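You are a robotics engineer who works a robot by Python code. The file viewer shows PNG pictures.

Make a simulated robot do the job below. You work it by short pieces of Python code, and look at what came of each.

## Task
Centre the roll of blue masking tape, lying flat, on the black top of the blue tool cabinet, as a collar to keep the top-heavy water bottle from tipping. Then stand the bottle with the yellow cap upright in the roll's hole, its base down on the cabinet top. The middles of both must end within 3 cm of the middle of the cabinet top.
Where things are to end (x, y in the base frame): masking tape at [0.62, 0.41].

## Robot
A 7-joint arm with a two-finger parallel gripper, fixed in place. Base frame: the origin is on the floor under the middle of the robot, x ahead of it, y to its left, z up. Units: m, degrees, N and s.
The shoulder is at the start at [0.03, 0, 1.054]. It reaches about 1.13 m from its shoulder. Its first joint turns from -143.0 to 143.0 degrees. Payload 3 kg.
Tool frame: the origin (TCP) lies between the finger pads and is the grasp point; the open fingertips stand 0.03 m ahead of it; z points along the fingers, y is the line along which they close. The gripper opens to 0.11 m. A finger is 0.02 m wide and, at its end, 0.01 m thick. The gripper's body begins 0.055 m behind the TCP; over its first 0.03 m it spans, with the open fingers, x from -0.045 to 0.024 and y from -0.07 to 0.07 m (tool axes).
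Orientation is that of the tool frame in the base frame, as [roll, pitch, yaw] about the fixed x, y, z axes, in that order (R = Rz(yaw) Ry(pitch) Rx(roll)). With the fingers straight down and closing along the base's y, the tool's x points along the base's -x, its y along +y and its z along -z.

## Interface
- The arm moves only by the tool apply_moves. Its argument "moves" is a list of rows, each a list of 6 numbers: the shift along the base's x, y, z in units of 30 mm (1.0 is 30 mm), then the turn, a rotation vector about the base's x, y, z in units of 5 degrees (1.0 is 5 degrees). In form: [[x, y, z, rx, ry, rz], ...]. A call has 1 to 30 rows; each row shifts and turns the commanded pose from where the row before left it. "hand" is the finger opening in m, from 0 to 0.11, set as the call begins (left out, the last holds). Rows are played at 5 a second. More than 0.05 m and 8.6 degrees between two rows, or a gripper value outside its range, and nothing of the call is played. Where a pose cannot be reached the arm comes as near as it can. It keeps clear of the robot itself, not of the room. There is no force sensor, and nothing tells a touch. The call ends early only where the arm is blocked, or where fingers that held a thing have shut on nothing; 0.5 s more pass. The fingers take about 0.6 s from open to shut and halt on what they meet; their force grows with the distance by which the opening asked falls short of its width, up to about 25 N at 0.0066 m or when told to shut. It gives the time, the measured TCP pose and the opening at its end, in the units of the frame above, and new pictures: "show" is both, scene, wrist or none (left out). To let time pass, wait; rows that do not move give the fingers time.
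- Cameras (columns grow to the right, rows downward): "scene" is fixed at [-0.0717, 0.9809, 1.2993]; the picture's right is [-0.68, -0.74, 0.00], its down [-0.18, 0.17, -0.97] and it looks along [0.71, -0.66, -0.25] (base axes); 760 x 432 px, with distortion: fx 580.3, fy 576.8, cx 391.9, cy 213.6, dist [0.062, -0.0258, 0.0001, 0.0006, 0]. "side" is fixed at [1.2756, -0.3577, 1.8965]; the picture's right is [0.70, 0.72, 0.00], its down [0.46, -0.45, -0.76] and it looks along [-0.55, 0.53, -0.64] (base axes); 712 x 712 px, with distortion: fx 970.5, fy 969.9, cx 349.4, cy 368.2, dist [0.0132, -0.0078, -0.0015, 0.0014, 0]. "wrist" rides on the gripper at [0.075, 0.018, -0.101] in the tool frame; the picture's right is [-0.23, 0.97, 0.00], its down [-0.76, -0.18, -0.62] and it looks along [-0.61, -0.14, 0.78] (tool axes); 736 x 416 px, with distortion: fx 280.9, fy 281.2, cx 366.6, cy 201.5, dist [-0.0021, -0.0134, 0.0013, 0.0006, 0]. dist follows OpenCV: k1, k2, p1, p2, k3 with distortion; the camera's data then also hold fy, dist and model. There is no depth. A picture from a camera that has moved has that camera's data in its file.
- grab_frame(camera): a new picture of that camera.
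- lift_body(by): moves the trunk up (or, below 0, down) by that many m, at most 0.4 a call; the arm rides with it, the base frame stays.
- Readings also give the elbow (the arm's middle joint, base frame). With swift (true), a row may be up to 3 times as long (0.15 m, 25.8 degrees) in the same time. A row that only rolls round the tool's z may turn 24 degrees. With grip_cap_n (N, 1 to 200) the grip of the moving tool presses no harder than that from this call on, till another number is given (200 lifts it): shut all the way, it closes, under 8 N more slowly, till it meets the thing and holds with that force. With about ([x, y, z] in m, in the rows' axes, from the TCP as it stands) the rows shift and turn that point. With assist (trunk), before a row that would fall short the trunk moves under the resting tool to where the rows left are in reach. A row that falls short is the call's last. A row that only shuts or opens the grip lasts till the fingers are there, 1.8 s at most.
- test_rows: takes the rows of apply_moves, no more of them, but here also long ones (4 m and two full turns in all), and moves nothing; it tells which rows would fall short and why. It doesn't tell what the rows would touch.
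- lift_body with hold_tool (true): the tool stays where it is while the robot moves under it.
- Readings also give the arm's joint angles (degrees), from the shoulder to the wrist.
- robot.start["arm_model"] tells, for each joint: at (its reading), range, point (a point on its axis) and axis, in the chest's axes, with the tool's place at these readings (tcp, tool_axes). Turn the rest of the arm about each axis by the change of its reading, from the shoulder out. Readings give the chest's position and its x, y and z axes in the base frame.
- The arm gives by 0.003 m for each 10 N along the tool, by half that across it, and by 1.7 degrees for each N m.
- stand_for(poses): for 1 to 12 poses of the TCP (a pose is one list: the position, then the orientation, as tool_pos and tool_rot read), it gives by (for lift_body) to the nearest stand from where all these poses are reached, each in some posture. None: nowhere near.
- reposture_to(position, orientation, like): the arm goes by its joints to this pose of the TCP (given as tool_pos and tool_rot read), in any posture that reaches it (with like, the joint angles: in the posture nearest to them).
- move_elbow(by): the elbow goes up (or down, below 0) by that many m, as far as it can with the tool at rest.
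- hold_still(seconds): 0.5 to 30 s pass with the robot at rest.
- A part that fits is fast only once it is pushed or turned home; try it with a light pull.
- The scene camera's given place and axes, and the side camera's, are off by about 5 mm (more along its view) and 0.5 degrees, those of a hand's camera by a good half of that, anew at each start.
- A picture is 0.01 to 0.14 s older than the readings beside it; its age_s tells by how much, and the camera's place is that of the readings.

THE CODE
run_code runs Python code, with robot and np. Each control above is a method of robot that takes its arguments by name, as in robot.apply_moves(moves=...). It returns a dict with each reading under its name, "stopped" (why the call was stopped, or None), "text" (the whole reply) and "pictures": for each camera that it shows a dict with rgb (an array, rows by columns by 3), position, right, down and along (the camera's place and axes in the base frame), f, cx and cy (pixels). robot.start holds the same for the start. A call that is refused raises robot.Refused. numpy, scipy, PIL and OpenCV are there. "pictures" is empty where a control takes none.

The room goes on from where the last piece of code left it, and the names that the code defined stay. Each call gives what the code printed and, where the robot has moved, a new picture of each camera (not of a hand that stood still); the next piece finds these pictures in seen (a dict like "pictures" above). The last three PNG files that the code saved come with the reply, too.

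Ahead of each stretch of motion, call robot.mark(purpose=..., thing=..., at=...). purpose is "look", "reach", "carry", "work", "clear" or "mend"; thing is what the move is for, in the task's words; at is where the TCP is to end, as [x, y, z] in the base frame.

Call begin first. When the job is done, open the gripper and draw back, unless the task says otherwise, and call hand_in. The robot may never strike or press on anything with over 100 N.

Request:
begin()

```text
The code runs in /workdir/runs/start0.
time: 0.0
tool_pos: [0.6081, 0.0221, 1.2214]
tool_rot: [-179.9, -0.1, 179.9]
finger_gap: 0.11
joint angles: [0.1, 11.1, -1.8, 16.1, 3.0, 27.4, 1.4]
elbow: [0.3836, 0.0166, 1.5439]
trunk travel left (down, up): [-0.432, 0.058]
chest position: [0.0004, -0.0001, 1.1371]
chest axes: [[1.0, 0.0002, -0.0006], [-0.0002, 1.0, 0.0], [0.0006, 0.0, 1.0]]
at 0 s; pictures: scene, wrist, side
```

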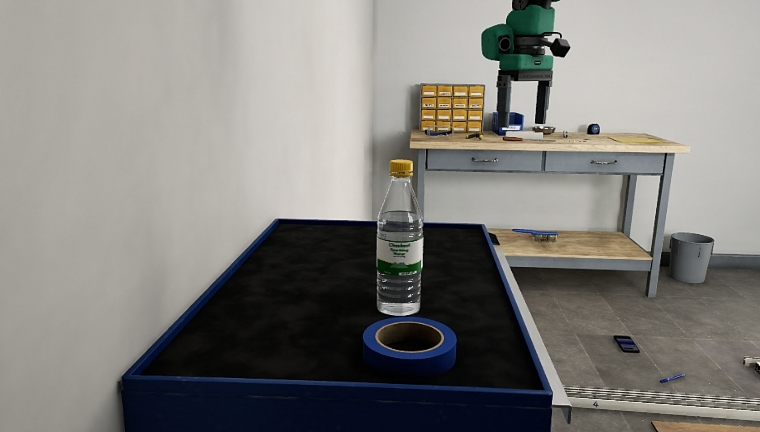

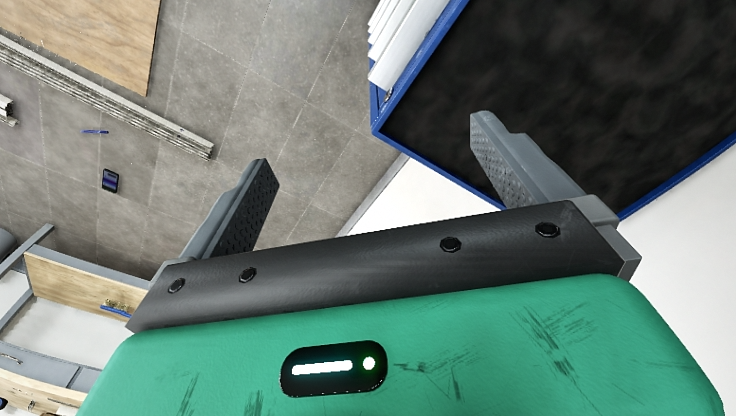

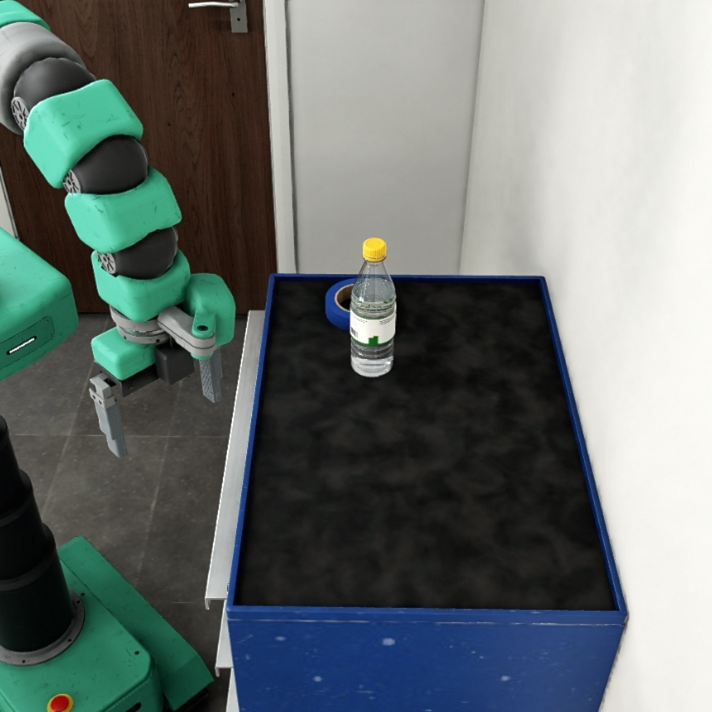

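```python
import cv2, json
from PIL import Image
s=robot.start
for k,v in s.items():
    if k!='pictures': print(k, v)
for c,p in s['pictures'].items():
    print(c,{k:(v if k!='rgb' else v.shape) for k,v in p.items()})
def crop(p,x0,y0,x1,y1,sc,name,gamma=1.0):
    im=p['rgb'][y0:y1,x0:x1]
    if gamma!=1: im=(255*(im/255.)**gamma).astype(np.uint8)
    im=cv2.resize(im,None,fx=sc,fy=sc,interpolation=cv2.INTER_CUBIC)
    Image.fromarray(im).save(name)
P0=s['pictures']
crop(P0['scene'],340,145,480,385,5,'a.png',0.7)
crop(P0['side'],305,225,425,385,6,'b.png',0.7)
```

```text
stopped None
text time: 0.0
tool_pos: [0.6081, 0.0221, 1.2214]
tool_rot: [-179.9, -0.1, 179.9]
finger_gap: 0.11
joint angles: [0.1, 11.1, -1.8, 16.1, 3.0, 27.4, 1.4]
elbow: [0.3836, 0.0166, 1.5439]
trunk travel left (down, up): [-0.432, 0.058]
chest position: [0.0004, -0.0001, 1.1371]
chest axes: [[1.0, 0.0002, -0.0006], [-0.0002, 1.0, 0.0], [0.0006, 0.0, 1.0]]
time 0.0
tool_pos [0.6081, 0.0221, 1.2214]
tool_rot [-179.9, -0.1, 179.9]
finger_gap 0.11
joint angles [0.1, 11.1, -1.8, 16.1, 3.0, 27.4, 1.4]
elbow [0.3836, 0.0166, 1.5439]
trunk travel left (down, up) [-0.432, 0.058]
chest position [0.0004, -0.0001, 1.1371]
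chest axes [[1.0, 0.0002, -0.0006], [-0.0002, 1.0, 0.0], [0.0006, 0.0, 1.0]]
arm_model {'at': [0.07, 11.15, -1.75, 16.11, 2.95, 27.35, 1.45], 'range': [[-141.0, 141.0], [-24.0, 37.0], [-36.0, 36.0], [-17.0, 37.0], [-164.0, 164.0], [-39.0, 39.0], [-172.0, 172.0]], 'point': [[0.0294, 0.0, -0.0835], [0.0704, -0.0001, 0.1387], [0.1497, 0.0021, 0.2589], [0.3806, 0.017, 0.4053], [0.4518, 0.0189, 0.3954], [0.6063, 0.0228, 0.2813], [0.6063, 0.0228, 0.2213]], 'axis': [[0.0006, 0.0, -1.0], [0.0035, 3.0, 0.0], [1.6696, -0.0019, -1.1011], [-0.1299, 3.9927, -0.2039], [0.9902, 0.0252, -0.1375], [-0.0763, 2.999, 0.0001], [0.0007, 0.0001, -1.0]], 'slides': [False, False, False, False, False, False, False], 'tcp': [0.6064, 0.0228, 0.0863], 'tool_axes': [[-1.0, -0.0002, -0.0007], [-0.0002, 1.0, 0.0001], [0.0007, 0.0001, -1.0]]}
scene {'position': array([-0.0717,  0.9809,  1.2993]), 'right': array([-0.6779, -0.7352,  0.    ]), 'down': array([-0.1849,  0.1705, -0.9679]), 'along': array([ 0.7115, -0.6561, -0.2515]), 'f': 580.3, 'cx': 391.9, 'cy': 213.6, 'fy': 576.8, 'dist': array([ 0.062 , -0.0258,  0.0001,  0.0006,  0.    ]), 'model': 'radial', 'age_s': 0.067, 'rgb': (432, 760, 3)}
wrist {'position': array([0.5348, 0.0406, 1.3221]), 'right': array([ 0.2286,  0.9735, -0.0015]), 'down': array([ 0.7624, -0.178 ,  0.6222]), 'along': array([ 0.6054, -0.1433, -0.7829]), 'f': 280.9, 'cx': 366.6, 'cy': 201.5, 'fy': 281.2, 'dist': array([-0.0021, -0.0134,  0.0013,  0.0006,  0.    ]), 'model': 'radial', 'age_s': 0.031, 'rgb': (416, 736, 3)}
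side {'position': array([ 1.2756, -0.3577,  1.8965]), 'right': array([0.6986, 0.7155, 0.    ]), 'down': array([ 0.4609, -0.45  , -0.7649]), 'along': array([-0.5473,  0.5344, -0.6441]), 'f': 970.5, 'cx': 349.4, 'cy': 368.2, 'fy': 969.9, 'dist': array([ 0.0132, -0.0078, -0.0015,  0.0014,  0.    ]), 'model': 'radial', 'age_s': 0.077, 'rgb': (712, 712, 3)}
at 0 s; pictures: a.png, b.png
```

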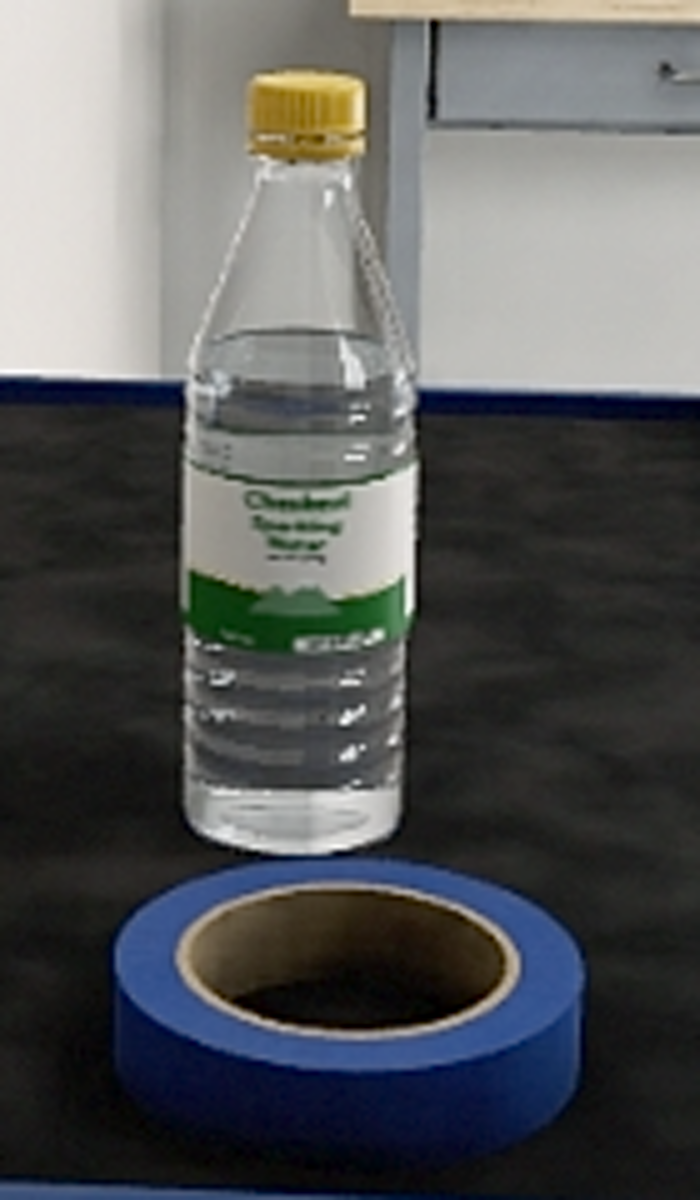

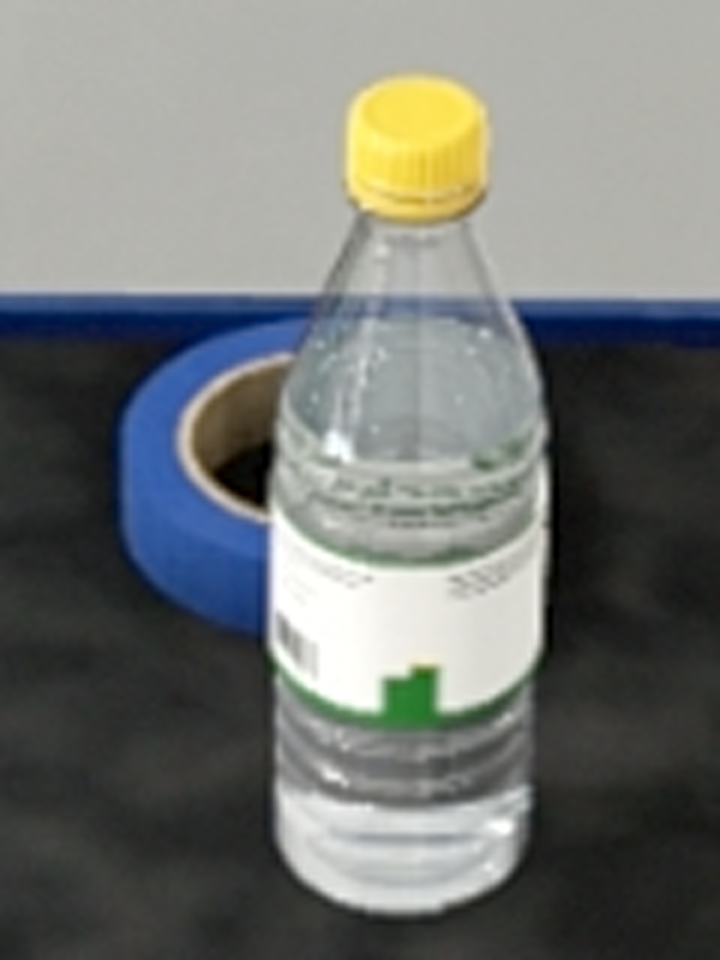

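```python
def K(p): return np.array([[p['f'],0,p['cx']],[0,p.get('fy',p['f']),p['cy']],[0,0,1]])
def Rm(p): return np.array([p['right'],p['down'],p['along']])
def ray(p,u,v):
    x=cv2.undistortPoints(np.array([[[u,v]]],float),K(p),np.array(p['dist'],float))[0,0]
    d=Rm(p).T@np.array([x[0],x[1],1]); return np.array(p['position']),d/np.linalg.norm(d)
def proj(p,X):
    X=np.atleast_2d(X).astype(float); Y=(X-p['position'])@Rm(p).T
    return cv2.projectPoints(Y,np.zeros(3),np.zeros(3),K(p),np.array(p['dist'],float))[0][:,0]
def onz(p,u,v,z):
    o,d=ray(p,u,v); return o+d*(z-o[2])/d[2]
def tri(obs):
    A=np.zeros((3,3));b=np.zeros(3);rs=[]
    for p,u,v in obs:
        o,d=ray(p,u,v);M=np.eye(3)-np.outer(d,d);A+=M;b+=M@o;rs.append((o,M))
    X=np.linalg.solve(A,b);return X,[round(float(np.linalg.norm(M@(X-o))),4) for o,M in rs]
np.set_printoptions(precision=4,suppress=True)
sc,sd,wr=P0['scene'],P0['side'],P0['wrist']
print('cap top',tri([(sc,340+308/5-.4,145+80/5-.4),(sd,305+418/6-.42,225+110/6-.42)]))
for a,b in [((122,377),(544,276)),((552,392),(271,274)),((484,224),(227,607)),((277,218),(627,613))]:
    print(tri([(sc,*a),(sd,*b)]))
def tiles(p,pts,r,sc_,name,g=0.7):
    ims=[]
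    pad=cv2.copyMakeBorder(p['rgb'],r,r,r,r,0)
    for u,v in pts:
        im=pad[v:v+2*r,u:u+2*r]; im=(255*(im/255.)**g).astype(np.uint8)
        ims.append(cv2.resize(im,None,fx=sc_,fy=sc_,interpolation=cv2.INTER_CUBIC))
    Image.fromarray(np.hstack(ims)).save(name)
tiles(sc,[(122,377),(552,392),(484,224),(277,218)],15,10,'a.png')
tiles(sd,[(544,276),(271,274),(227,607),(627,613)],15,10,'b.png')
tiles(wr,[(372,132),(619,219)],15,10,'c.png')
```

```text
cap top (array([0.4913, 0.45  , 1.1725]), [0.0039, 0.0039])
(array([0.5436, 0.8095, 0.9694]), [0.0009, 0.0009])
(array([0.215 , 0.4919, 0.9656]), [0.0011, 0.0011])
(array([0.6861, 0.0152, 0.9605]), [0.0031, 0.0031])
(array([1.0163, 0.3298, 0.9686]), [0.0053, 0.0053])
at 0 s; pictures: a.png, b.png, c.png
```

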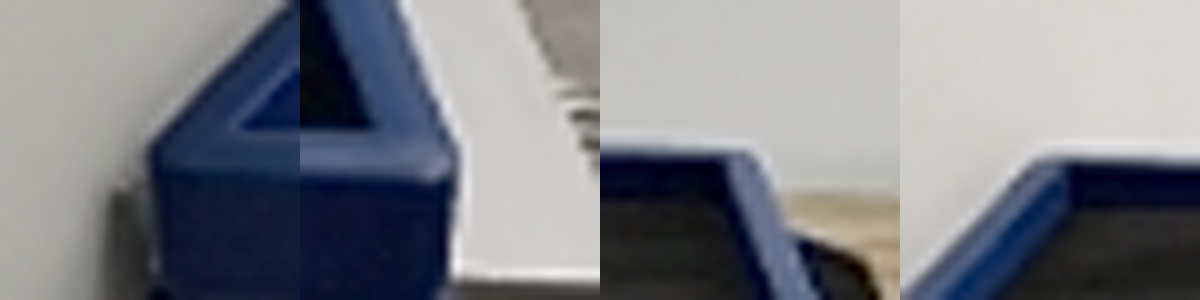

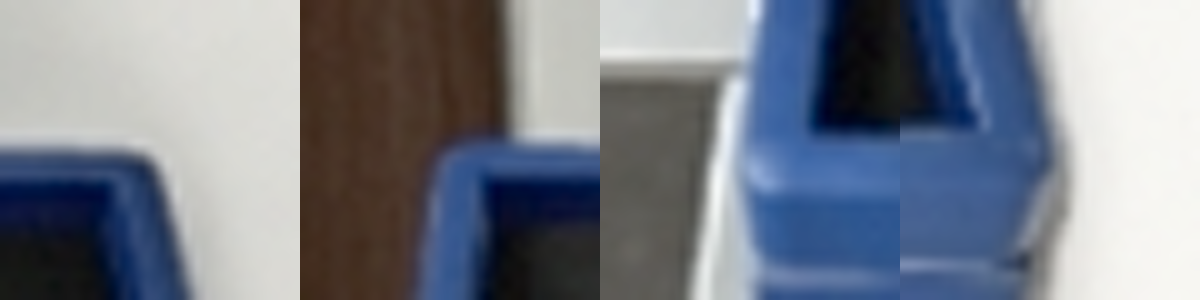

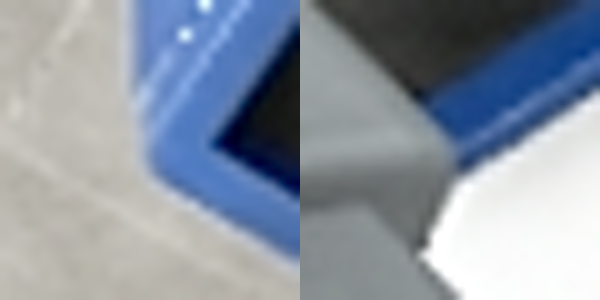

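```python
from scipy.spatial.transform import Rotation as Ro
def Rt(r): return Ro.from_euler('xyz',r['tool_rot'],degrees=True).as_matrix()
def over(p,x0,y0,x1,y1,s_,name,pts=(),lines=(),g=0.8):
    im=p['rgb'][y0:y1,x0:x1]; im=(255*(im/255.)**g).astype(np.uint8)
    im=cv2.resize(im,None,fx=s_,fy=s_,interpolation=cv2.INTER_CUBIC).copy()
    f=lambda X:((proj(p,X)-[x0,y0]+.5)*s_-.5)
    if len(pts):
        for q in f(np.array(pts)): cv2.circle(im,tuple(int(round(a)) for a in q),2,(255,0,0),-1)
    for L in lines:
        cv2.polylines(im,[np.round(f(np.array(L))*16).astype(np.int32)],False,(255,0,0),1,cv2.LINE_AA,4)
    Image.fromarray(im).save(name)
def tips(r):
    R=Rt(r);t=np.array(r['tool_pos']);g=r['finger_gap']/2;L=[]
    for sg in(1,-1):
        L.append([t+R@np.array([x,sg*y,0.03]) for x,y in[(-.01,g),(.01,g),(.01,g+.01),(-.01,g+.01),(-.01,g)]])
    return L
over(sc,470,0,590,140,7,'a.png',lines=tips(s))
over(sd,75,300,245,470,6,'b.png',lines=tips(s))
over(wr,200,80,560,240,3,'c.png',lines=tips(s))
```

```text
at 0 s; pictures: a.png, b.png, c.png
```

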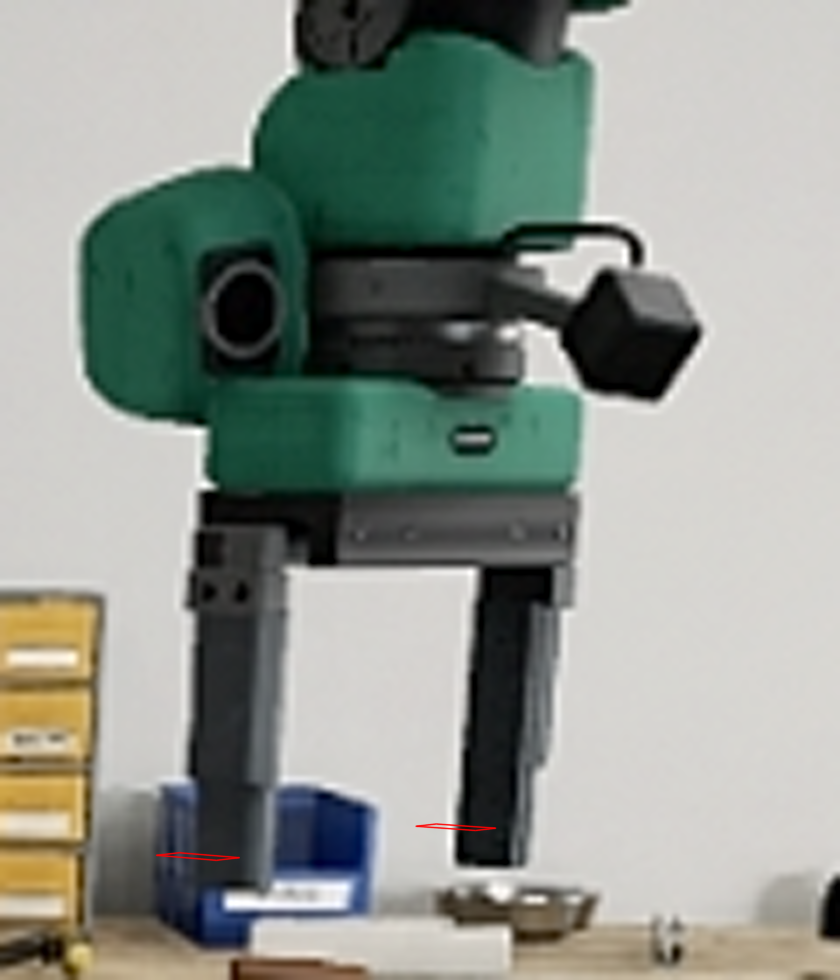

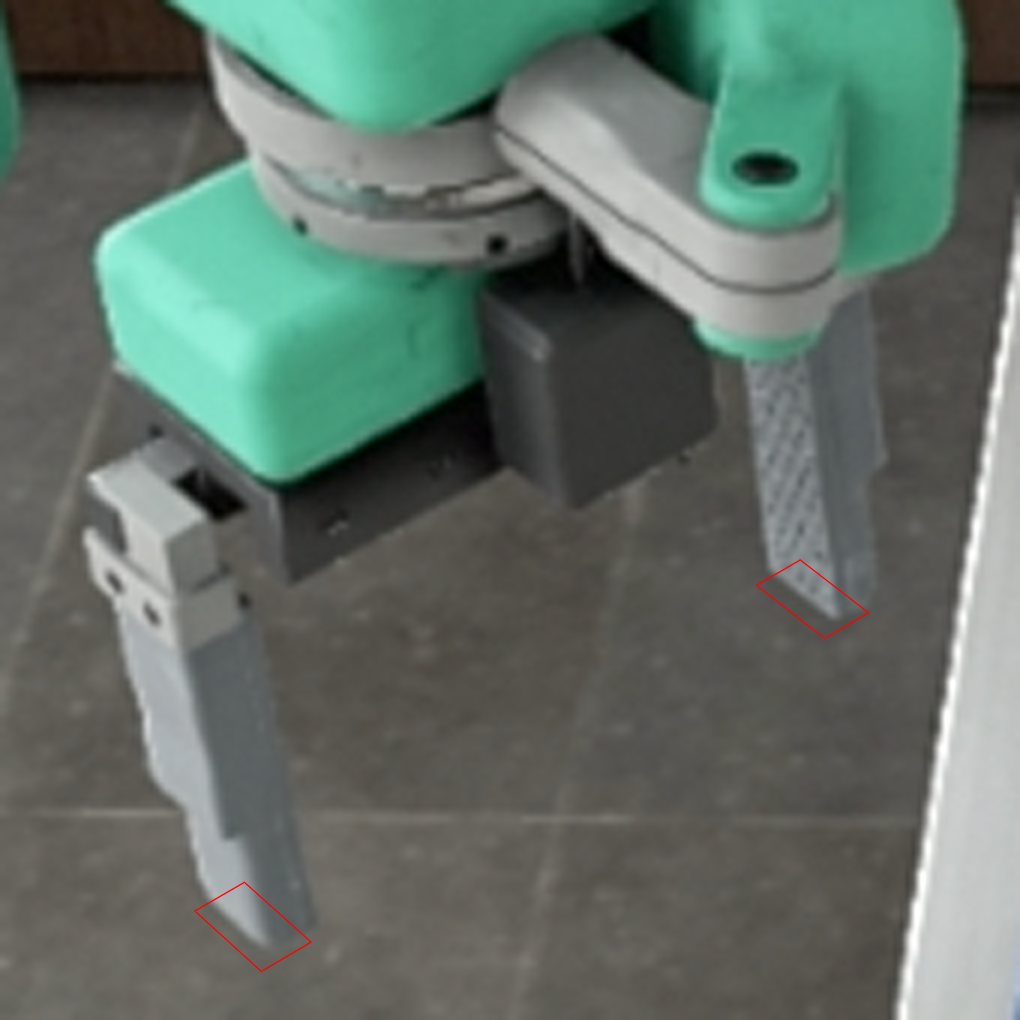

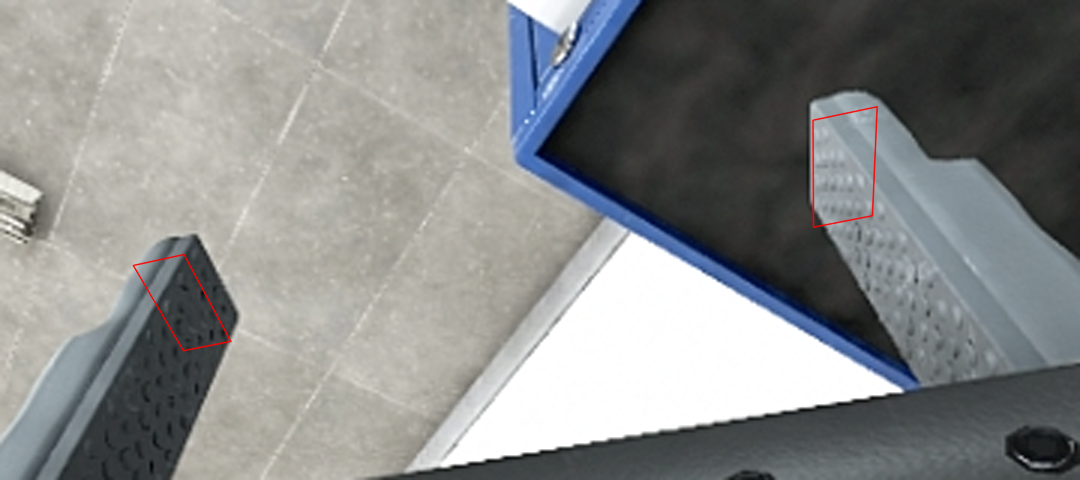

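```python
from scipy.optimize import least_squares
def corr(p,c):
    # c: rotvec (cam frame), shift (cam frame)
    q=dict(p);R=Rm(p); U,_,Vt=np.linalg.svd(R); R=U@Vt
    q['position']=np.array(p['position'])+R.T@c[3:]
    R2=Ro.from_rotvec(c[:3]).as_matrix()@R
    q['right'],q['down'],q['along']=R2; return q
th=np.linspace(0,2*np.pi,181)
def circ(x,y,z,r): return np.c_[x+r*np.cos(th),y+r*np.sin(th),np.full_like(th,z)]
def dcurve(p,C,pts):
    q=proj(p,C);a=q[:-1];d=q[1:]-a;out=[]
    for u in np.atleast_2d(pts):
        t=np.clip(((u-a)*d).sum(1)/(d*d).sum(1),0,1);e=u-a-t[:,None]*d;n=np.linalg.norm(e,axis=1);i=n.argmin()
        out.append(n[i]*np.sign(d[i,0]*e[i,1]-d[i,1]*e[i,0]))
    return np.array(out)
def dsil(p,x,y,r,pts):
    out=[]
    for u in pts:
        o,d=ray(p,*u);n=np.array([-d[1],d[0]]);n/=np.linalg.norm(n);w=np.array([x,y])-o[:2]
        out.append((abs(n@w)-r)*p['f']/(np.linalg.norm(w)/np.linalg.norm(d[:2])))
    return np.array(out)
U=lambda x0,y0,s_:(lambda *pts:(np.array(pts,float)+.5)/s_-.5+[x0,y0])
A=U(340,145,5);B=U(305,225,6);W=U(200,80,3)
T=tips(s);tc=[np.mean(t[:4],0) for t in T]
ftsc=proj(sc,tc)+[[5,4.7],[5.1,5.3]];ftsd=proj(sd,tc)+[[1.8,-3],[1,-3.5]]
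wp=np.array([T[1][1],T[1][0],T[0][1],T[0][0]]);wo=W((195,233),(240,318),(810,102),(811,205))
csc=np.array([[130.3,374.5],[543.7,389.5],[481,224.2],[278.3,218.8]]);csd=np.array([[539.8,278.5],[273.8,276.2],[232.5,604.8],[620,610.5]])
names='cx cy cz ca cl cw z0 tx ty th ro rc ri bx by bh br'.split()
x0=np.r_[np.zeros(18),.615,.411,.966,np.radians(-45.3),.325,.22,.955,.37,.55,.03,.056,.041,.038,.49,.45,.21,.03]
def cab(g):
    u=np.array([np.cos(g['ca']),np.sin(g['ca']),0]);v=np.array([-u[1],u[0],0]);c=np.array([g['cx'],g['cy'],g['cz']])
    return np.array([c+a*g['cl']*u+b*g['cw']*v for a,b in[(-1,1),(-1,-1),(1,-1),(1,1)]])
def res0(x):
    g=dict(zip(names,x[18:]));a=corr(sc,x[:6]);b=corr(sd,x[6:12]);w=corr(wr,x[12:18]);r=[]
    sg=np.r_[[np.radians(.4)]*3,.004,.004,.007]
    r+=[x[:6]/sg,x[6:12]/sg,x[12:18]/(sg*.6)]
    r+=[(proj(a,tc)-ftsc).ravel()/.7,(proj(b,tc)-ftsd).ravel()/.9,(proj(w,wp)-wo).ravel()/1.5]
    C=cab(g);r+=[(proj(a,C)-csc).ravel()/.6,(proj(b,C)-csd).ravel()/.6,(proj(w,C[2])[0]-[377.7,131.1])/1]
    zt=g['z0']+g['th'];t=(g['tx'],g['ty'])
    r+=[dcurve(a,circ(*t,zt,g['ro']),A((113,962),(586,970),(350,857),(350,1071)))/.5,
        dcurve(a,circ(*t,zt,g['ri']),A((190,960),(507,962),(350,893),(350,1027)))/.5,
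        dcurve(a,circ(*t,zt,g['rc']),A((176,958),(521,962),(350,882),(350,1038)))/.5,
        dcurve(a,circ(*t,g['z0'],g['ro']),A((350,1165)))/1,
        dcurve(a,circ(*t,g['z0'],g['ri']),A((350,978)))/1,
        dcurve(b,circ(*t,zt,g['ro']),B((122,440),(290,318)))/.5,
        dcurve(b,circ(*t,zt,g['rc']),B((179,438),(290,353),(265,521)))/.5,
        dcurve(b,circ(*t,g['z0'],g['ro']),B((250,633)))/1]
    bt=(g['bx'],g['by']);top=[*bt,g['z0']+g['bh']]
    r+=[(proj(a,top)-A((308,80))).ravel()/.5,(proj(b,top)-B((418,110))).ravel()/.5,
        dsil(a,*bt,g['br'],A((186,800),(403,800),(184,480),(419,480)))/.6,dsil(b,*bt,g['br'],B((275,820),(531,820),(271,600),(546,600)))/.6,
        dcurve(a,circ(*bt,g['z0']+.003,g['br']-.002),A((295,856)))/1.5,dcurve(b,circ(*bt,g['z0']+.003,g['br']-.002),B((403,914)))/1.5]
    return np.concatenate(r)
def fit(f,x0,names):
    o=least_squares(f,x0,x_scale=0.01);sdv=np.sqrt(np.diag(np.linalg.inv(o.jac.T@o.jac)))
    print('cost',o.cost,len(o.fun),'max',np.abs(o.fun).max())
    for i in range(3): print(np.degrees(o.x[6*i:6*i+3]),o.x[6*i+3:6*i+6])
    print({n:(round(float(v),4),round(float(e),4)) for n,v,e in zip(names,o.x[18:],sdv[18:])})
    return o
o=fit(res0,x0,names);X=o.x;g=dict(zip(names,X[18:]));print(o.fun.round(1))
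def model(g):
    t=(g['tx'],g['ty']);zt=g['z0']+g['th']
    return [circ(*t,zt,g['ro']),circ(*t,zt,g['ri']),circ(*t,g['z0'],g['ro']),circ(g['bx'],g['by'],g['z0'],g['br']),circ(g['bx'],g['by'],g['z0']+g['bh'],.015),circ(g['bx'],g['by'],g['z0']+g['bh']-.02,.015),circ(g['bx'],g['by'],g['z0']+.13,g['br'])]
over(corr(sc,X[:6]),340,145,480,385,5,'a.png',lines=model(g),g=.6)
over(corr(sd,X[6:12]),305,225,425,385,6,'b.png',lines=model(g),g=.6)
```

```text
cost 15.630160436281603 86 max 2.2280325262906415
[-0.2834  0.294   0.8912] [-0.0006 -0.0006  0.0027]
[-0.0427 -0.0508  0.1708] [-0.0022  0.0034 -0.0022]
[ 0.1325 -0.0323  0.0152] [-0.0009  0.0038 -0.0032]
{'cx': (0.6211, 0.0015), 'cy': (0.4085, 0.0018), 'cz': (0.9682, 0.0013), 'ca': (-0.7856, 0.0027), 'cl': (0.3318, 0.0015), 'cw': (0.2219, 0.001), 'z0': (0.9598, 0.0015), 'tx': (0.3888, 0.0021), 'ty': (0.5306, 0.0024), 'th': (0.0244, 0.0008), 'ro': (0.0566, 0.0004), 'rc': (0.0413, 0.0004), 'ri': (0.0376, 0.0004), 'bx': (0.4988, 0.0018), 'by': (0.4459, 0.0021), 'bh': (0.2158, 0.0013), 'br': (0.0324, 0.0003)}
[-0.7  0.7  2.2 -0.1 -0.2  0.4 -0.1 -0.1  0.4 -0.6  0.8 -0.3  0.6 -0.1
  0.1 -0.4  1.6 -0.8 -0.  -0.1  0.1 -0.2 -0.5  0.2  0.6  0.1 -0.2  0.1
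 -0.2  0.5  0.1 -0.4 -0.   0.3  0.6 -0.1  0.6  0.   0.1  0.2 -0.   0.4
  0.9 -0.1  0.8 -0.5 -0.   0.4 -0.  -0.2  0.4  0.1 -0.2  0.3  0.1  0.1
  0.8  0.6 -1.8 -1.2  0.1  0.1  0.2  0.1 -1.  -0.2 -0.3  0.4 -0.2 -0.2
 -0.2  0.4 -0.3 -0.1  0.1  0.1 -1.3 -1.3  0.2  1.  -0.8 -0.2  0.6  1.4
  0.8  0.4]
at 0 s; pictures: a.png, b.png
```

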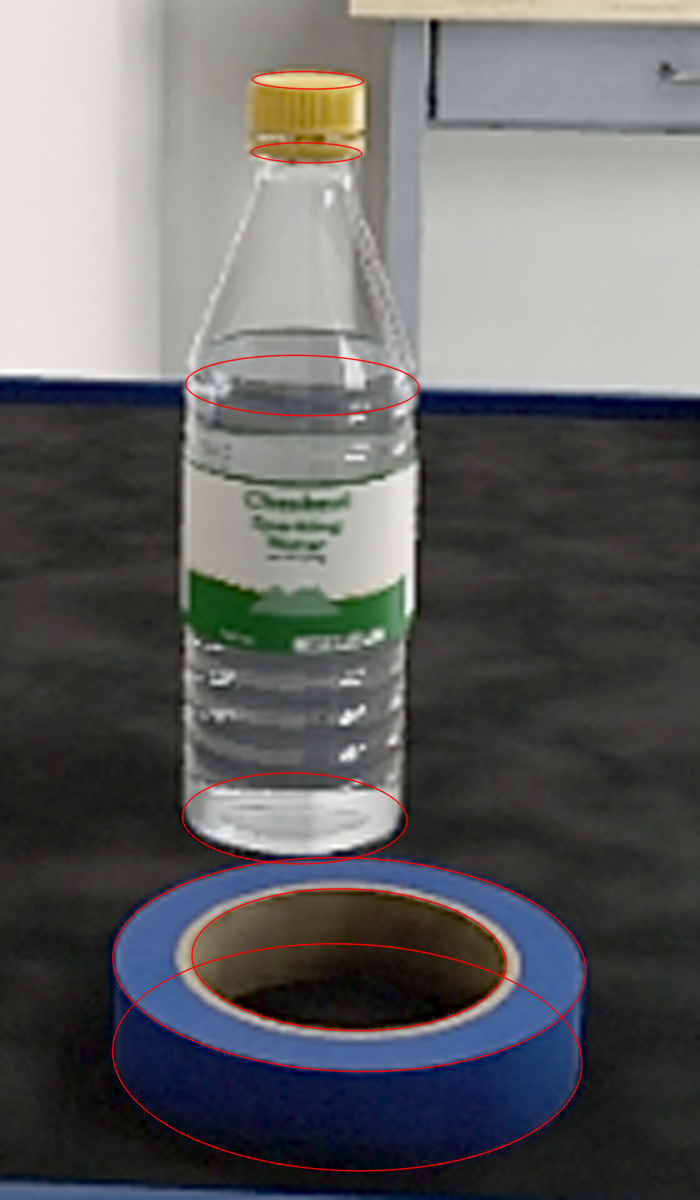

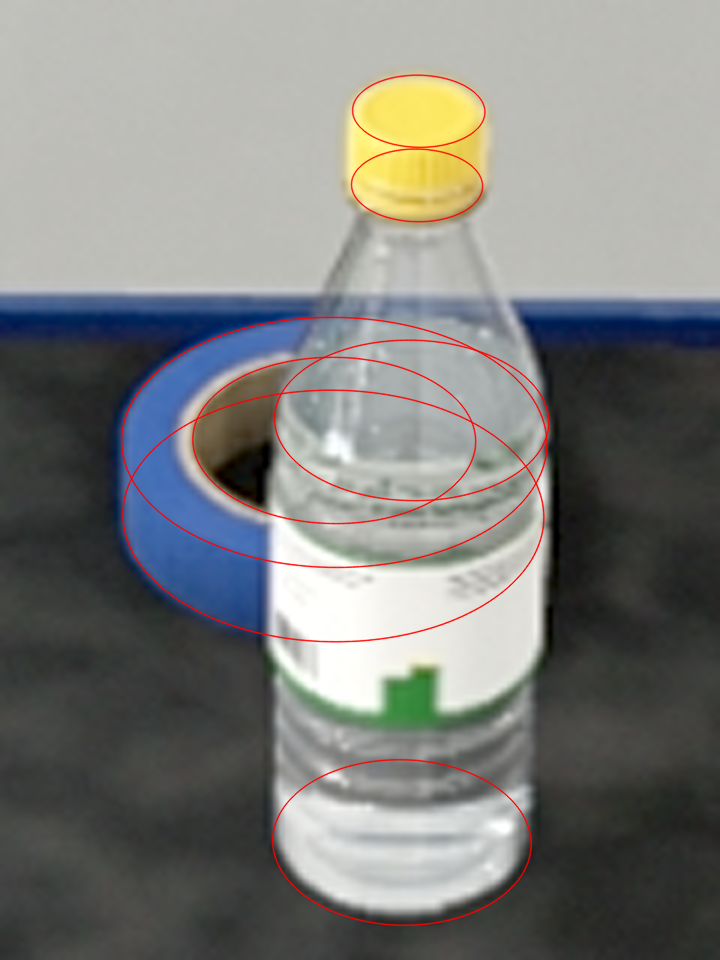

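```python
from scipy.interpolate import CubicSpline
from scipy.special import comb
def Rdown(phi):
    a=np.radians(phi);y=np.array([np.cos(a),np.sin(a),0]);z=np.array([0,0,-1.]);return np.c_[np.cross(y,z),y,z]
def bez(C,n=400):
    C=np.array(C,float);m=len(C)-1;t=np.linspace(0,1,n)[:,None]
    return sum(comb(m,i)*t**i*(1-t)**(m-i)*C[i] for i in range(m+1))
def timed(path,R0,R1,n):
    L=np.r_[0,np.cumsum(np.linalg.norm(np.diff(path,axis=0),axis=1))]
    t=np.linspace(0,1,n+1);u=(1-np.cos(np.pi*t))/2
    P=np.c_[[np.interp(u*L[-1],L,path[:,i]) for i in range(3)]].T
    rv=Ro.from_matrix(R1@R0.T).as_rotvec()
    Rs=[Ro.from_rotvec(rv*a).as_matrix()@R0 for a in u]
    rows=np.c_[np.diff(P,axis=0)/.03,np.degrees(np.diff(u)[:,None]*rv)/5]
    return P,Rs,rows
def handpts(gap):
    bx=[((-.045,.024),(-.07,.07),(-.115,-.055)),((-.11,-.02),(-.025,.10),(-.18,-.07)),((.04,.105),(-.01,.045),(-.14,-.075)),((-.06,.06),(-.06,.06),(-.3,-.11)),
        ((-.012,.012),(gap/2,gap/2+.018),(-.055,.03)),((-.012,.012),(-gap/2-.018,-gap/2),(-.055,.03))]
    return np.vstack([np.stack(np.meshgrid(*[np.linspace(a,b,9) for a,b in q]),-1).reshape(-1,3) for q in bx])
def clear(P,Rs,gap):
    H=handpts(gap);zs=np.linspace(0,.216,30);rr=np.interp(zs,[0,.135,.19,.216],[.033,.033,.016,.016]);db=[];dw=[]
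    for p,R in zip(P,Rs):
        Q=p+H@R.T;r=np.hypot(Q[:,0]-g['bx'],Q[:,1]-g['by'])
        db.append(np.hypot(np.maximum(r[:,None]-rr,0),Q[:,2:3]-g['z0']-zs).min())
        dw.append(.235-((Q[:,:2]-[g['cx'],g['cy']])@[.7071,.7071]).max())
    return np.round(db,3),np.round(dw,3)
p0=np.array(s['tool_pos']);phi1=90
gp=np.array([g['tx'],g['ty'],0])+.0466*Rdown(phi1)[:,1]
pre=gp+[0,0,1.06]
P,Rs,rows1=timed(bez([p0,[.42,.25,1.23],[.33,.5,1.24],pre+[0,0,.11],pre]),Rt(s),Rdown(phi1),24)
print(np.linalg.norm(rows1[:,:3],axis=1).max()*.03,*clear(P,Rs,.06),sep='\n')
print(robot.test_rows(moves=rows1.tolist())['text'])
def pose(p,phi): return list(map(float,p))+list(map(float,Ro.from_matrix(Rdown(phi)).as_euler('xyz',degrees=True)))
print(robot.stand_for(poses=[pose(gp+[0,0,.994],90),pose([.653,.443,.994],45),pose([.575,.6,1.03],67),pose([.499,.446,1.178],45),pose([.499,.446,1.25],45),pose([.62,.41,1.26],45),pose([.653,.443,1.22],45)])['text'])
```

```text
0.045606902932540154
[0.352 0.349 0.342 0.329 0.311 0.289 0.264 0.236 0.206 0.178 0.148 0.114
 0.086 0.071 0.075 0.089 0.086 0.076 0.072 0.069 0.072 0.067 0.063 0.061
 0.06 ]
[0.368 0.368 0.367 0.366 0.363 0.36  0.355 0.348 0.34  0.33  0.318 0.304
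 0.288 0.27  0.249 0.228 0.205 0.182 0.163 0.148 0.138 0.134 0.132 0.132
 0.131]
every row is in reach
by: None
at 0 s; pictures: scene, wrist, side
```

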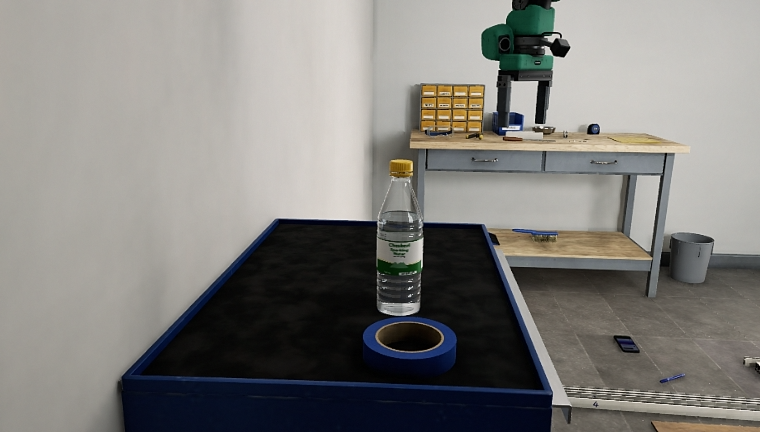

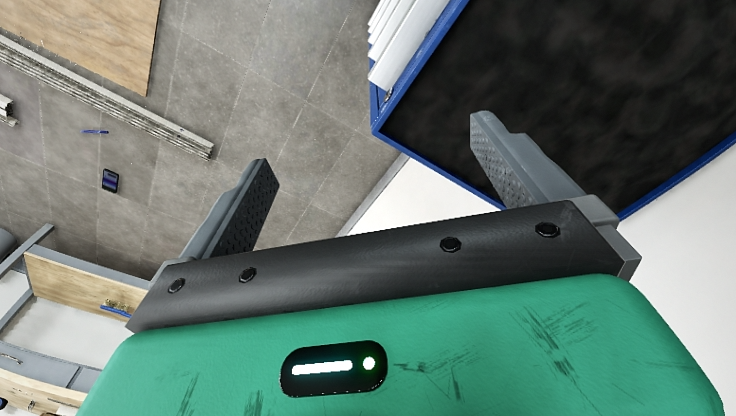

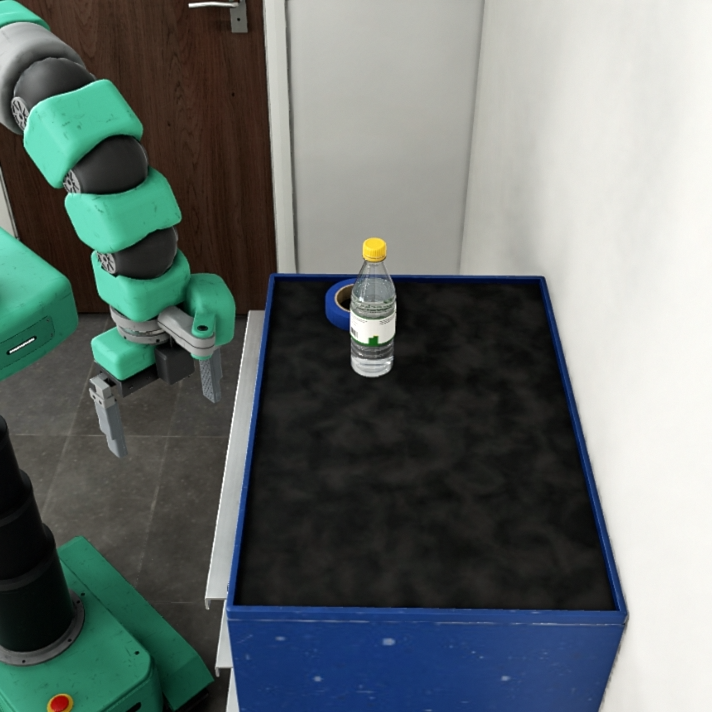

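```python
def seq(r,L):
    p=np.array(r['tool_pos']);R=Rt(r);rows=[]
    for q,Rq in L:
        if np.isscalar(Rq): Rq=Rdown(Rq)
        rows.append(np.r_[(np.array(q)-p)/.03,np.degrees(Ro.from_matrix(Rq@R.T).as_rotvec())/5].tolist());p=np.array(q);R=Rq
    return rows
for q,ph in [(gp+[0,0,.994],90),([.653,.443,.994],45),([.575,.6,1.03],67),([.499,.446,1.178],45),([.499,.446,1.23],45),([.62,.41,1.18],45),([.62,.41,1.22],45),([.62,.41,1.26],45),([.653,.443,1.22],45)]:
    print(q,robot.stand_for(poses=[pose(q,ph)])['text'],'|',robot.test_rows(moves=seq(s,[(q,ph)]))['text'])
```

```text
[0.3888 0.5772 0.994 ] by: 0.0 | every row is in reach
[0.653, 0.443, 0.994] by: 0.0 | every row is in reach
[0.575, 0.6, 1.03] by: None | would fall short: row 1 (row 1: the arm can't take that pose from this posture; short by 0.07 m and 3.0 degrees; no clear posture reaches the last pose from here; it does with the tool turned by [14.0, -6.0, 0.0] degrees about the base axes; with assist the robot looks for a place from which the rows are in reach)
[0.499, 0.446, 1.178] by: 0.0 | every row is in reach
[0.499, 0.446, 1.23] by: 0.0 | every row is in reach
[0.62, 0.41, 1.18] by: 0.0 | every row is in reach
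[0.62, 0.41, 1.22] by: None | every row is in reach
[0.62, 0.41, 1.26] by: None | would fall short: row 1 (row 1: joint 6 at its end (1 is at the shoulder); short by 0.044 m and 5.0 degrees; the last pose is in reach with the trunk moved by 0.05 m; with assist the robot looks for a place from which the rows are in reach)
[0.653, 0.443, 1.22] by: None | would fall short: row 1 (row 1: joint 6 at its end (1 is at the shoulder); short by 0.079 m and 8.0 degrees; no clear posture reaches the last pose from here; it does with the tool turned by [11.0, -11.0, 0.0] degrees about the base axes; with assist the robot looks for a place from which the rows are in reach)
at 0 s; pictures: scene, wrist, side
```

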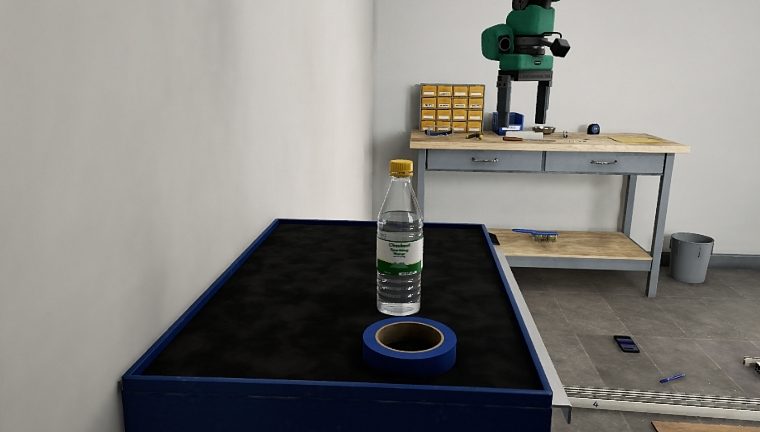

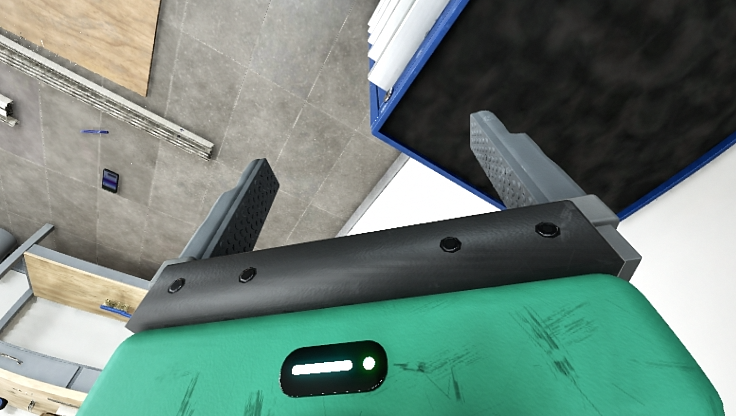

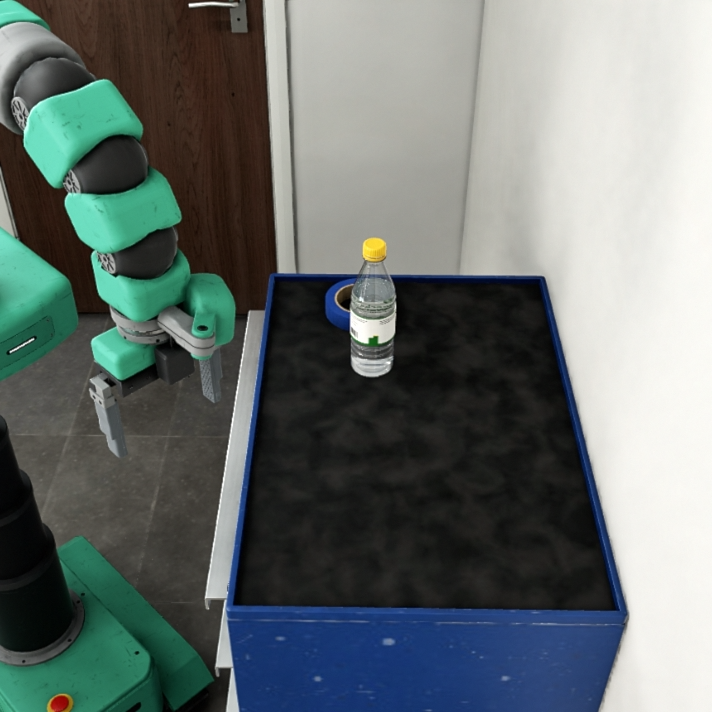

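```python
az=np.radians(42)
for z in [.994,1.03,1.08,1.14,1.2,1.24]:
    out=[]
    for r in [.44,.47,.5,.53,.56,.6,.72,.74,.76,.78,.8,.82]:
        t=robot.test_rows(moves=seq(s,[([.64*np.cos(az),.64*np.sin(az),1.22],120),([r*np.cos(az),r*np.sin(az),z],120)]))['text']
        out.append((r,'ok' if t.startswith('every') else '--'))
    print(z,out)
```

```text
0.994 [(0.44, 'ok'), (0.47, 'ok'), (0.5, 'ok'), (0.53, 'ok'), (0.56, 'ok'), (0.6, 'ok'), (0.72, 'ok'), (0.74, 'ok'), (0.76, 'ok'), (0.78, 'ok'), (0.8, '--'), (0.82, '--')]
1.03 [(0.44, 'ok'), (0.47, 'ok'), (0.5, 'ok'), (0.53, 'ok'), (0.56, 'ok'), (0.6, 'ok'), (0.72, 'ok'), (0.74, 'ok'), (0.76, 'ok'), (0.78, 'ok'), (0.8, '--'), (0.82, '--')]
1.08 [(0.44, 'ok'), (0.47, 'ok'), (0.5, 'ok'), (0.53, 'ok'), (0.56, 'ok'), (0.6, 'ok'), (0.72, 'ok'), (0.74, 'ok'), (0.76, 'ok'), (0.78, 'ok'), (0.8, '--'), (0.82, '--')]
1.14 [(0.44, 'ok'), (0.47, 'ok'), (0.5, 'ok'), (0.53, 'ok'), (0.56, 'ok'), (0.6, 'ok'), (0.72, 'ok'), (0.74, 'ok'), (0.76, 'ok'), (0.78, '--'), (0.8, '--'), (0.82, '--')]
1.2 [(0.44, 'ok'), (0.47, 'ok'), (0.5, 'ok'), (0.53, 'ok'), (0.56, 'ok'), (0.6, 'ok'), (0.72, 'ok'), (0.74, 'ok'), (0.76, '--'), (0.78, '--'), (0.8, '--'), (0.82, '--')]
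1.24 [(0.44, 'ok'), (0.47, 'ok'), (0.5, 'ok'), (0.53, 'ok'), (0.56, 'ok'), (0.6, 'ok'), (0.72, 'ok'), (0.74, '--'), (0.76, '--'), (0.78, '--'), (0.8, '--'), (0.82, '--')]
at 0 s; pictures: scene, wrist, side
```

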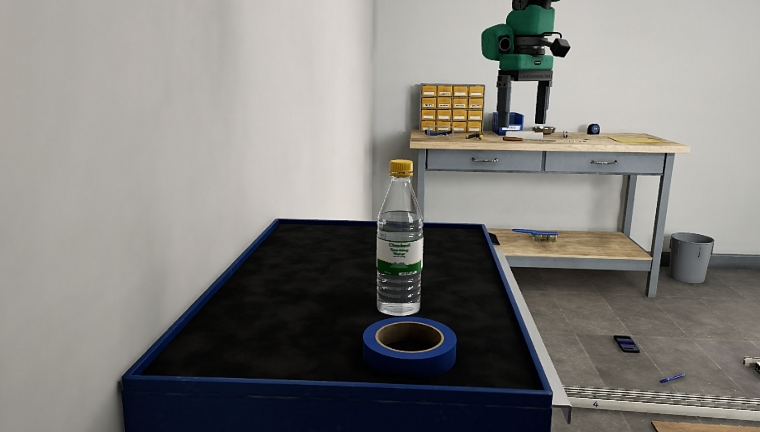

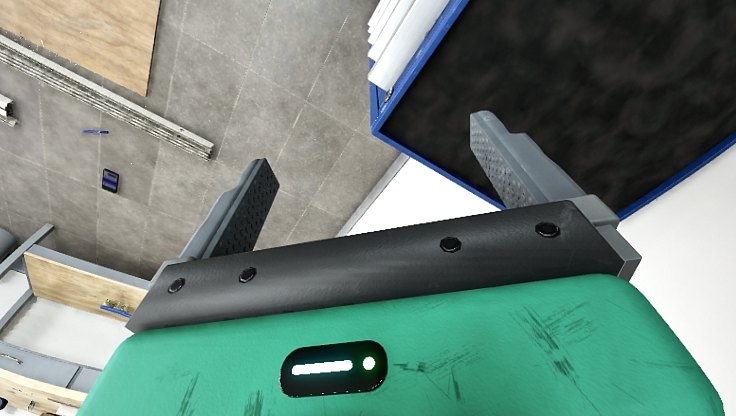

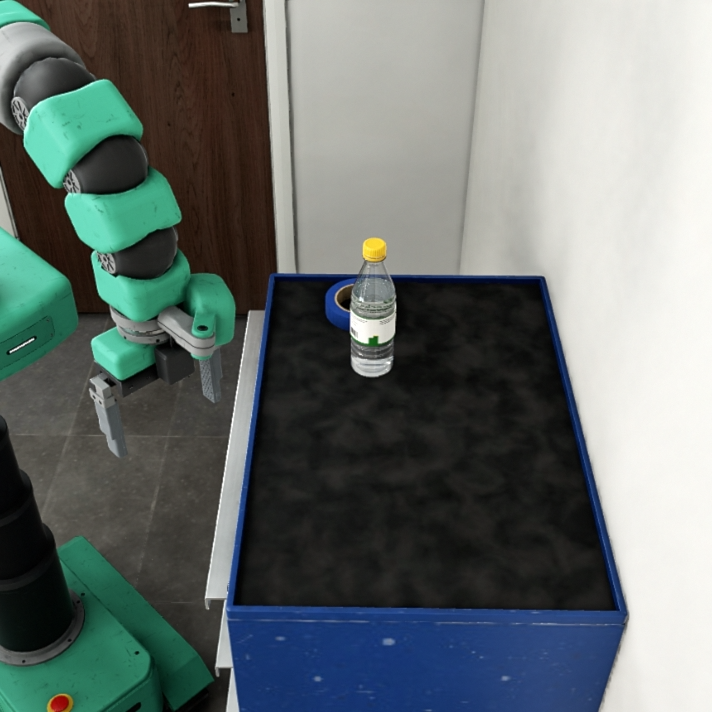

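```python
tgt=np.array([.62,.41])
for flip in (0,180):
    for c,phs in [((g['tx'],g['ty']),range(150,231,10)),(tgt,range(240,321,10))]:
        print(flip,[(ph,float(clear([np.r_[c,.994]+.0466*Rdown(ph)[:,1]],[Rdown(ph+flip)],.05)[0][0])) for ph in phs])
```

```text
0 [(150, 0.081), (160, 0.077), (170, 0.074), (180, 0.067), (190, 0.059), (200, 0.052), (210, 0.047), (220, 0.04), (230, 0.021)]
0 [(240, 0.0), (250, 0.0), (260, 0.006), (270, 0.026), (280, 0.037), (290, 0.043), (300, 0.047), (310, 0.053), (320, 0.06)]
180 [(150, 0.051), (160, 0.046), (170, 0.037), (180, 0.024), (190, 0.007), (200, 0.0), (210, 0.0), (220, 0.0), (230, 0.0)]
180 [(240, 0.0), (250, 0.0), (260, 0.0), (270, 0.008), (280, 0.026), (290, 0.043), (300, 0.051), (310, 0.06), (320, 0.061)]
at 0 s; pictures: none, as the robot has not moved
```

```python
phi1,phi2=175,283
gp=np.array([g['tx'],g['ty'],0])+.0466*Rdown(phi1)[:,1];pre=gp+[0,0,1.05]
P,Rs,rows1=timed(bez([p0,[.44,.24,1.22],pre+[0,0,.15],pre]),Rt(s),Rdown(phi1),22)
print(np.linalg.norm(rows1[:,:3],axis=1).max()*.03,np.abs(rows1[:,5]).max()*5,clear(P,Rs,.06)[0],sep='\n')
print(robot.test_rows(moves=rows1.tolist())['text'])
def carry(c0,z_g,n=22):
    c0=np.r_[c0,z_g];c1=np.r_[tgt,z_g+.02]
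    path=bez([c0,c0+[0,0,.09],[.33,.30,z_g+.05],[.56,.19,z_g+.05],c1+[0,-.01,.05],c1])
    C,Rs,rows=timed(path,Rdown(phi1),Rdown(phi2),n)
    P=C+.0466*np.array([R[:,1] for R in Rs]);rows[:,:3]=np.diff(P,axis=0)/.03
    return C,P,Rs,rows
C,P2,Rs2,rows2=carry([g['tx'],g['ty']],.994)
print(np.linalg.norm(rows2[:,:3],axis=1).max()*.03,np.abs(rows2[:,5]).max()*5,clear(P2,Rs2,.02)[0],np.hypot(C[:,0]-g['bx'],C[:,1]-g['by'])-.0566-.0325,C,sep='\n')
L=[(P[11],Rs[11]),(pre,phi1)]+list(zip(P2[::2],Rs2[::2]))+[(P2[-1]-[0,0,.02],phi2),(P2[-1]+[0,0,.15],phi2),([.58,.39,1.23],phi2),([.499,.446,1.23],phi2),([.499,.446,1.178],phi2),([.499,.446,1.22],phi2),([.62,.41,1.22],phi2),([.62,.41,1.178],phi2)]
print(robot.test_rows(moves=seq(s,L))['text'])
```

```text
0.04609293459369402
6.055486839234248
[0.352 0.349 0.339 0.322 0.301 0.275 0.245 0.209 0.169 0.131 0.107 0.099
 0.09  0.08  0.056 0.05  0.06  0.071 0.078 0.078 0.076 0.075 0.074]
every row is in reach
0.03924856434529916
7.685001266757398
[0.072 0.072 0.072 0.071 0.066 0.059 0.052 0.048 0.047 0.05  0.054 0.058
 0.059 0.059 0.057 0.053 0.049 0.046 0.044 0.044 0.043 0.043 0.043]
[0.0497 0.0497 0.0492 0.0472 0.0425 0.0352 0.0271 0.0201 0.0159 0.0161
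 0.0205 0.0277 0.0352 0.0405 0.0425 0.0419 0.0404 0.0392 0.0385 0.0381
 0.0378 0.0375 0.0373]
[[0.3888 0.5306 0.994 ]
 [0.3888 0.5305 0.9964]
 [0.3885 0.5295 1.0033]
 [0.3877 0.525  1.0139]
 [0.3863 0.5142 1.0253]
 [0.3854 0.4968 1.035 ]
 [0.3861 0.4745 1.042 ]
 [0.3896 0.4487 1.0469]
 [0.3968 0.4206 1.0498]
 [0.4085 0.3919 1.0513]
 [0.4255 0.3644 1.0517]
 [0.4483 0.3406 1.0514]
 [0.4766 0.3236 1.0506]
 [0.508  0.3166 1.0496]
 [0.5387 0.3205 1.0483]
 [0.5649 0.3328 1.0464]
 [0.5853 0.3495 1.0438]
 [0.6001 0.3673 1.0401]
 [0.6102 0.3837 1.0353]
 [0.6162 0.397  1.0292]
 [0.6192 0.4058 1.0222]
 [0.6199 0.4094 1.0163]
 [0.62   0.41   1.014 ]]
would fall short: row 21 (row 21: joint 6 at its end (1 is at the shoulder); short by 0.012 m and 0.0 degrees; another posture of the arm reaches the last pose; with assist the robot looks for a place from which the rows are in reach)
at 0 s; pictures: scene, wrist, side
```

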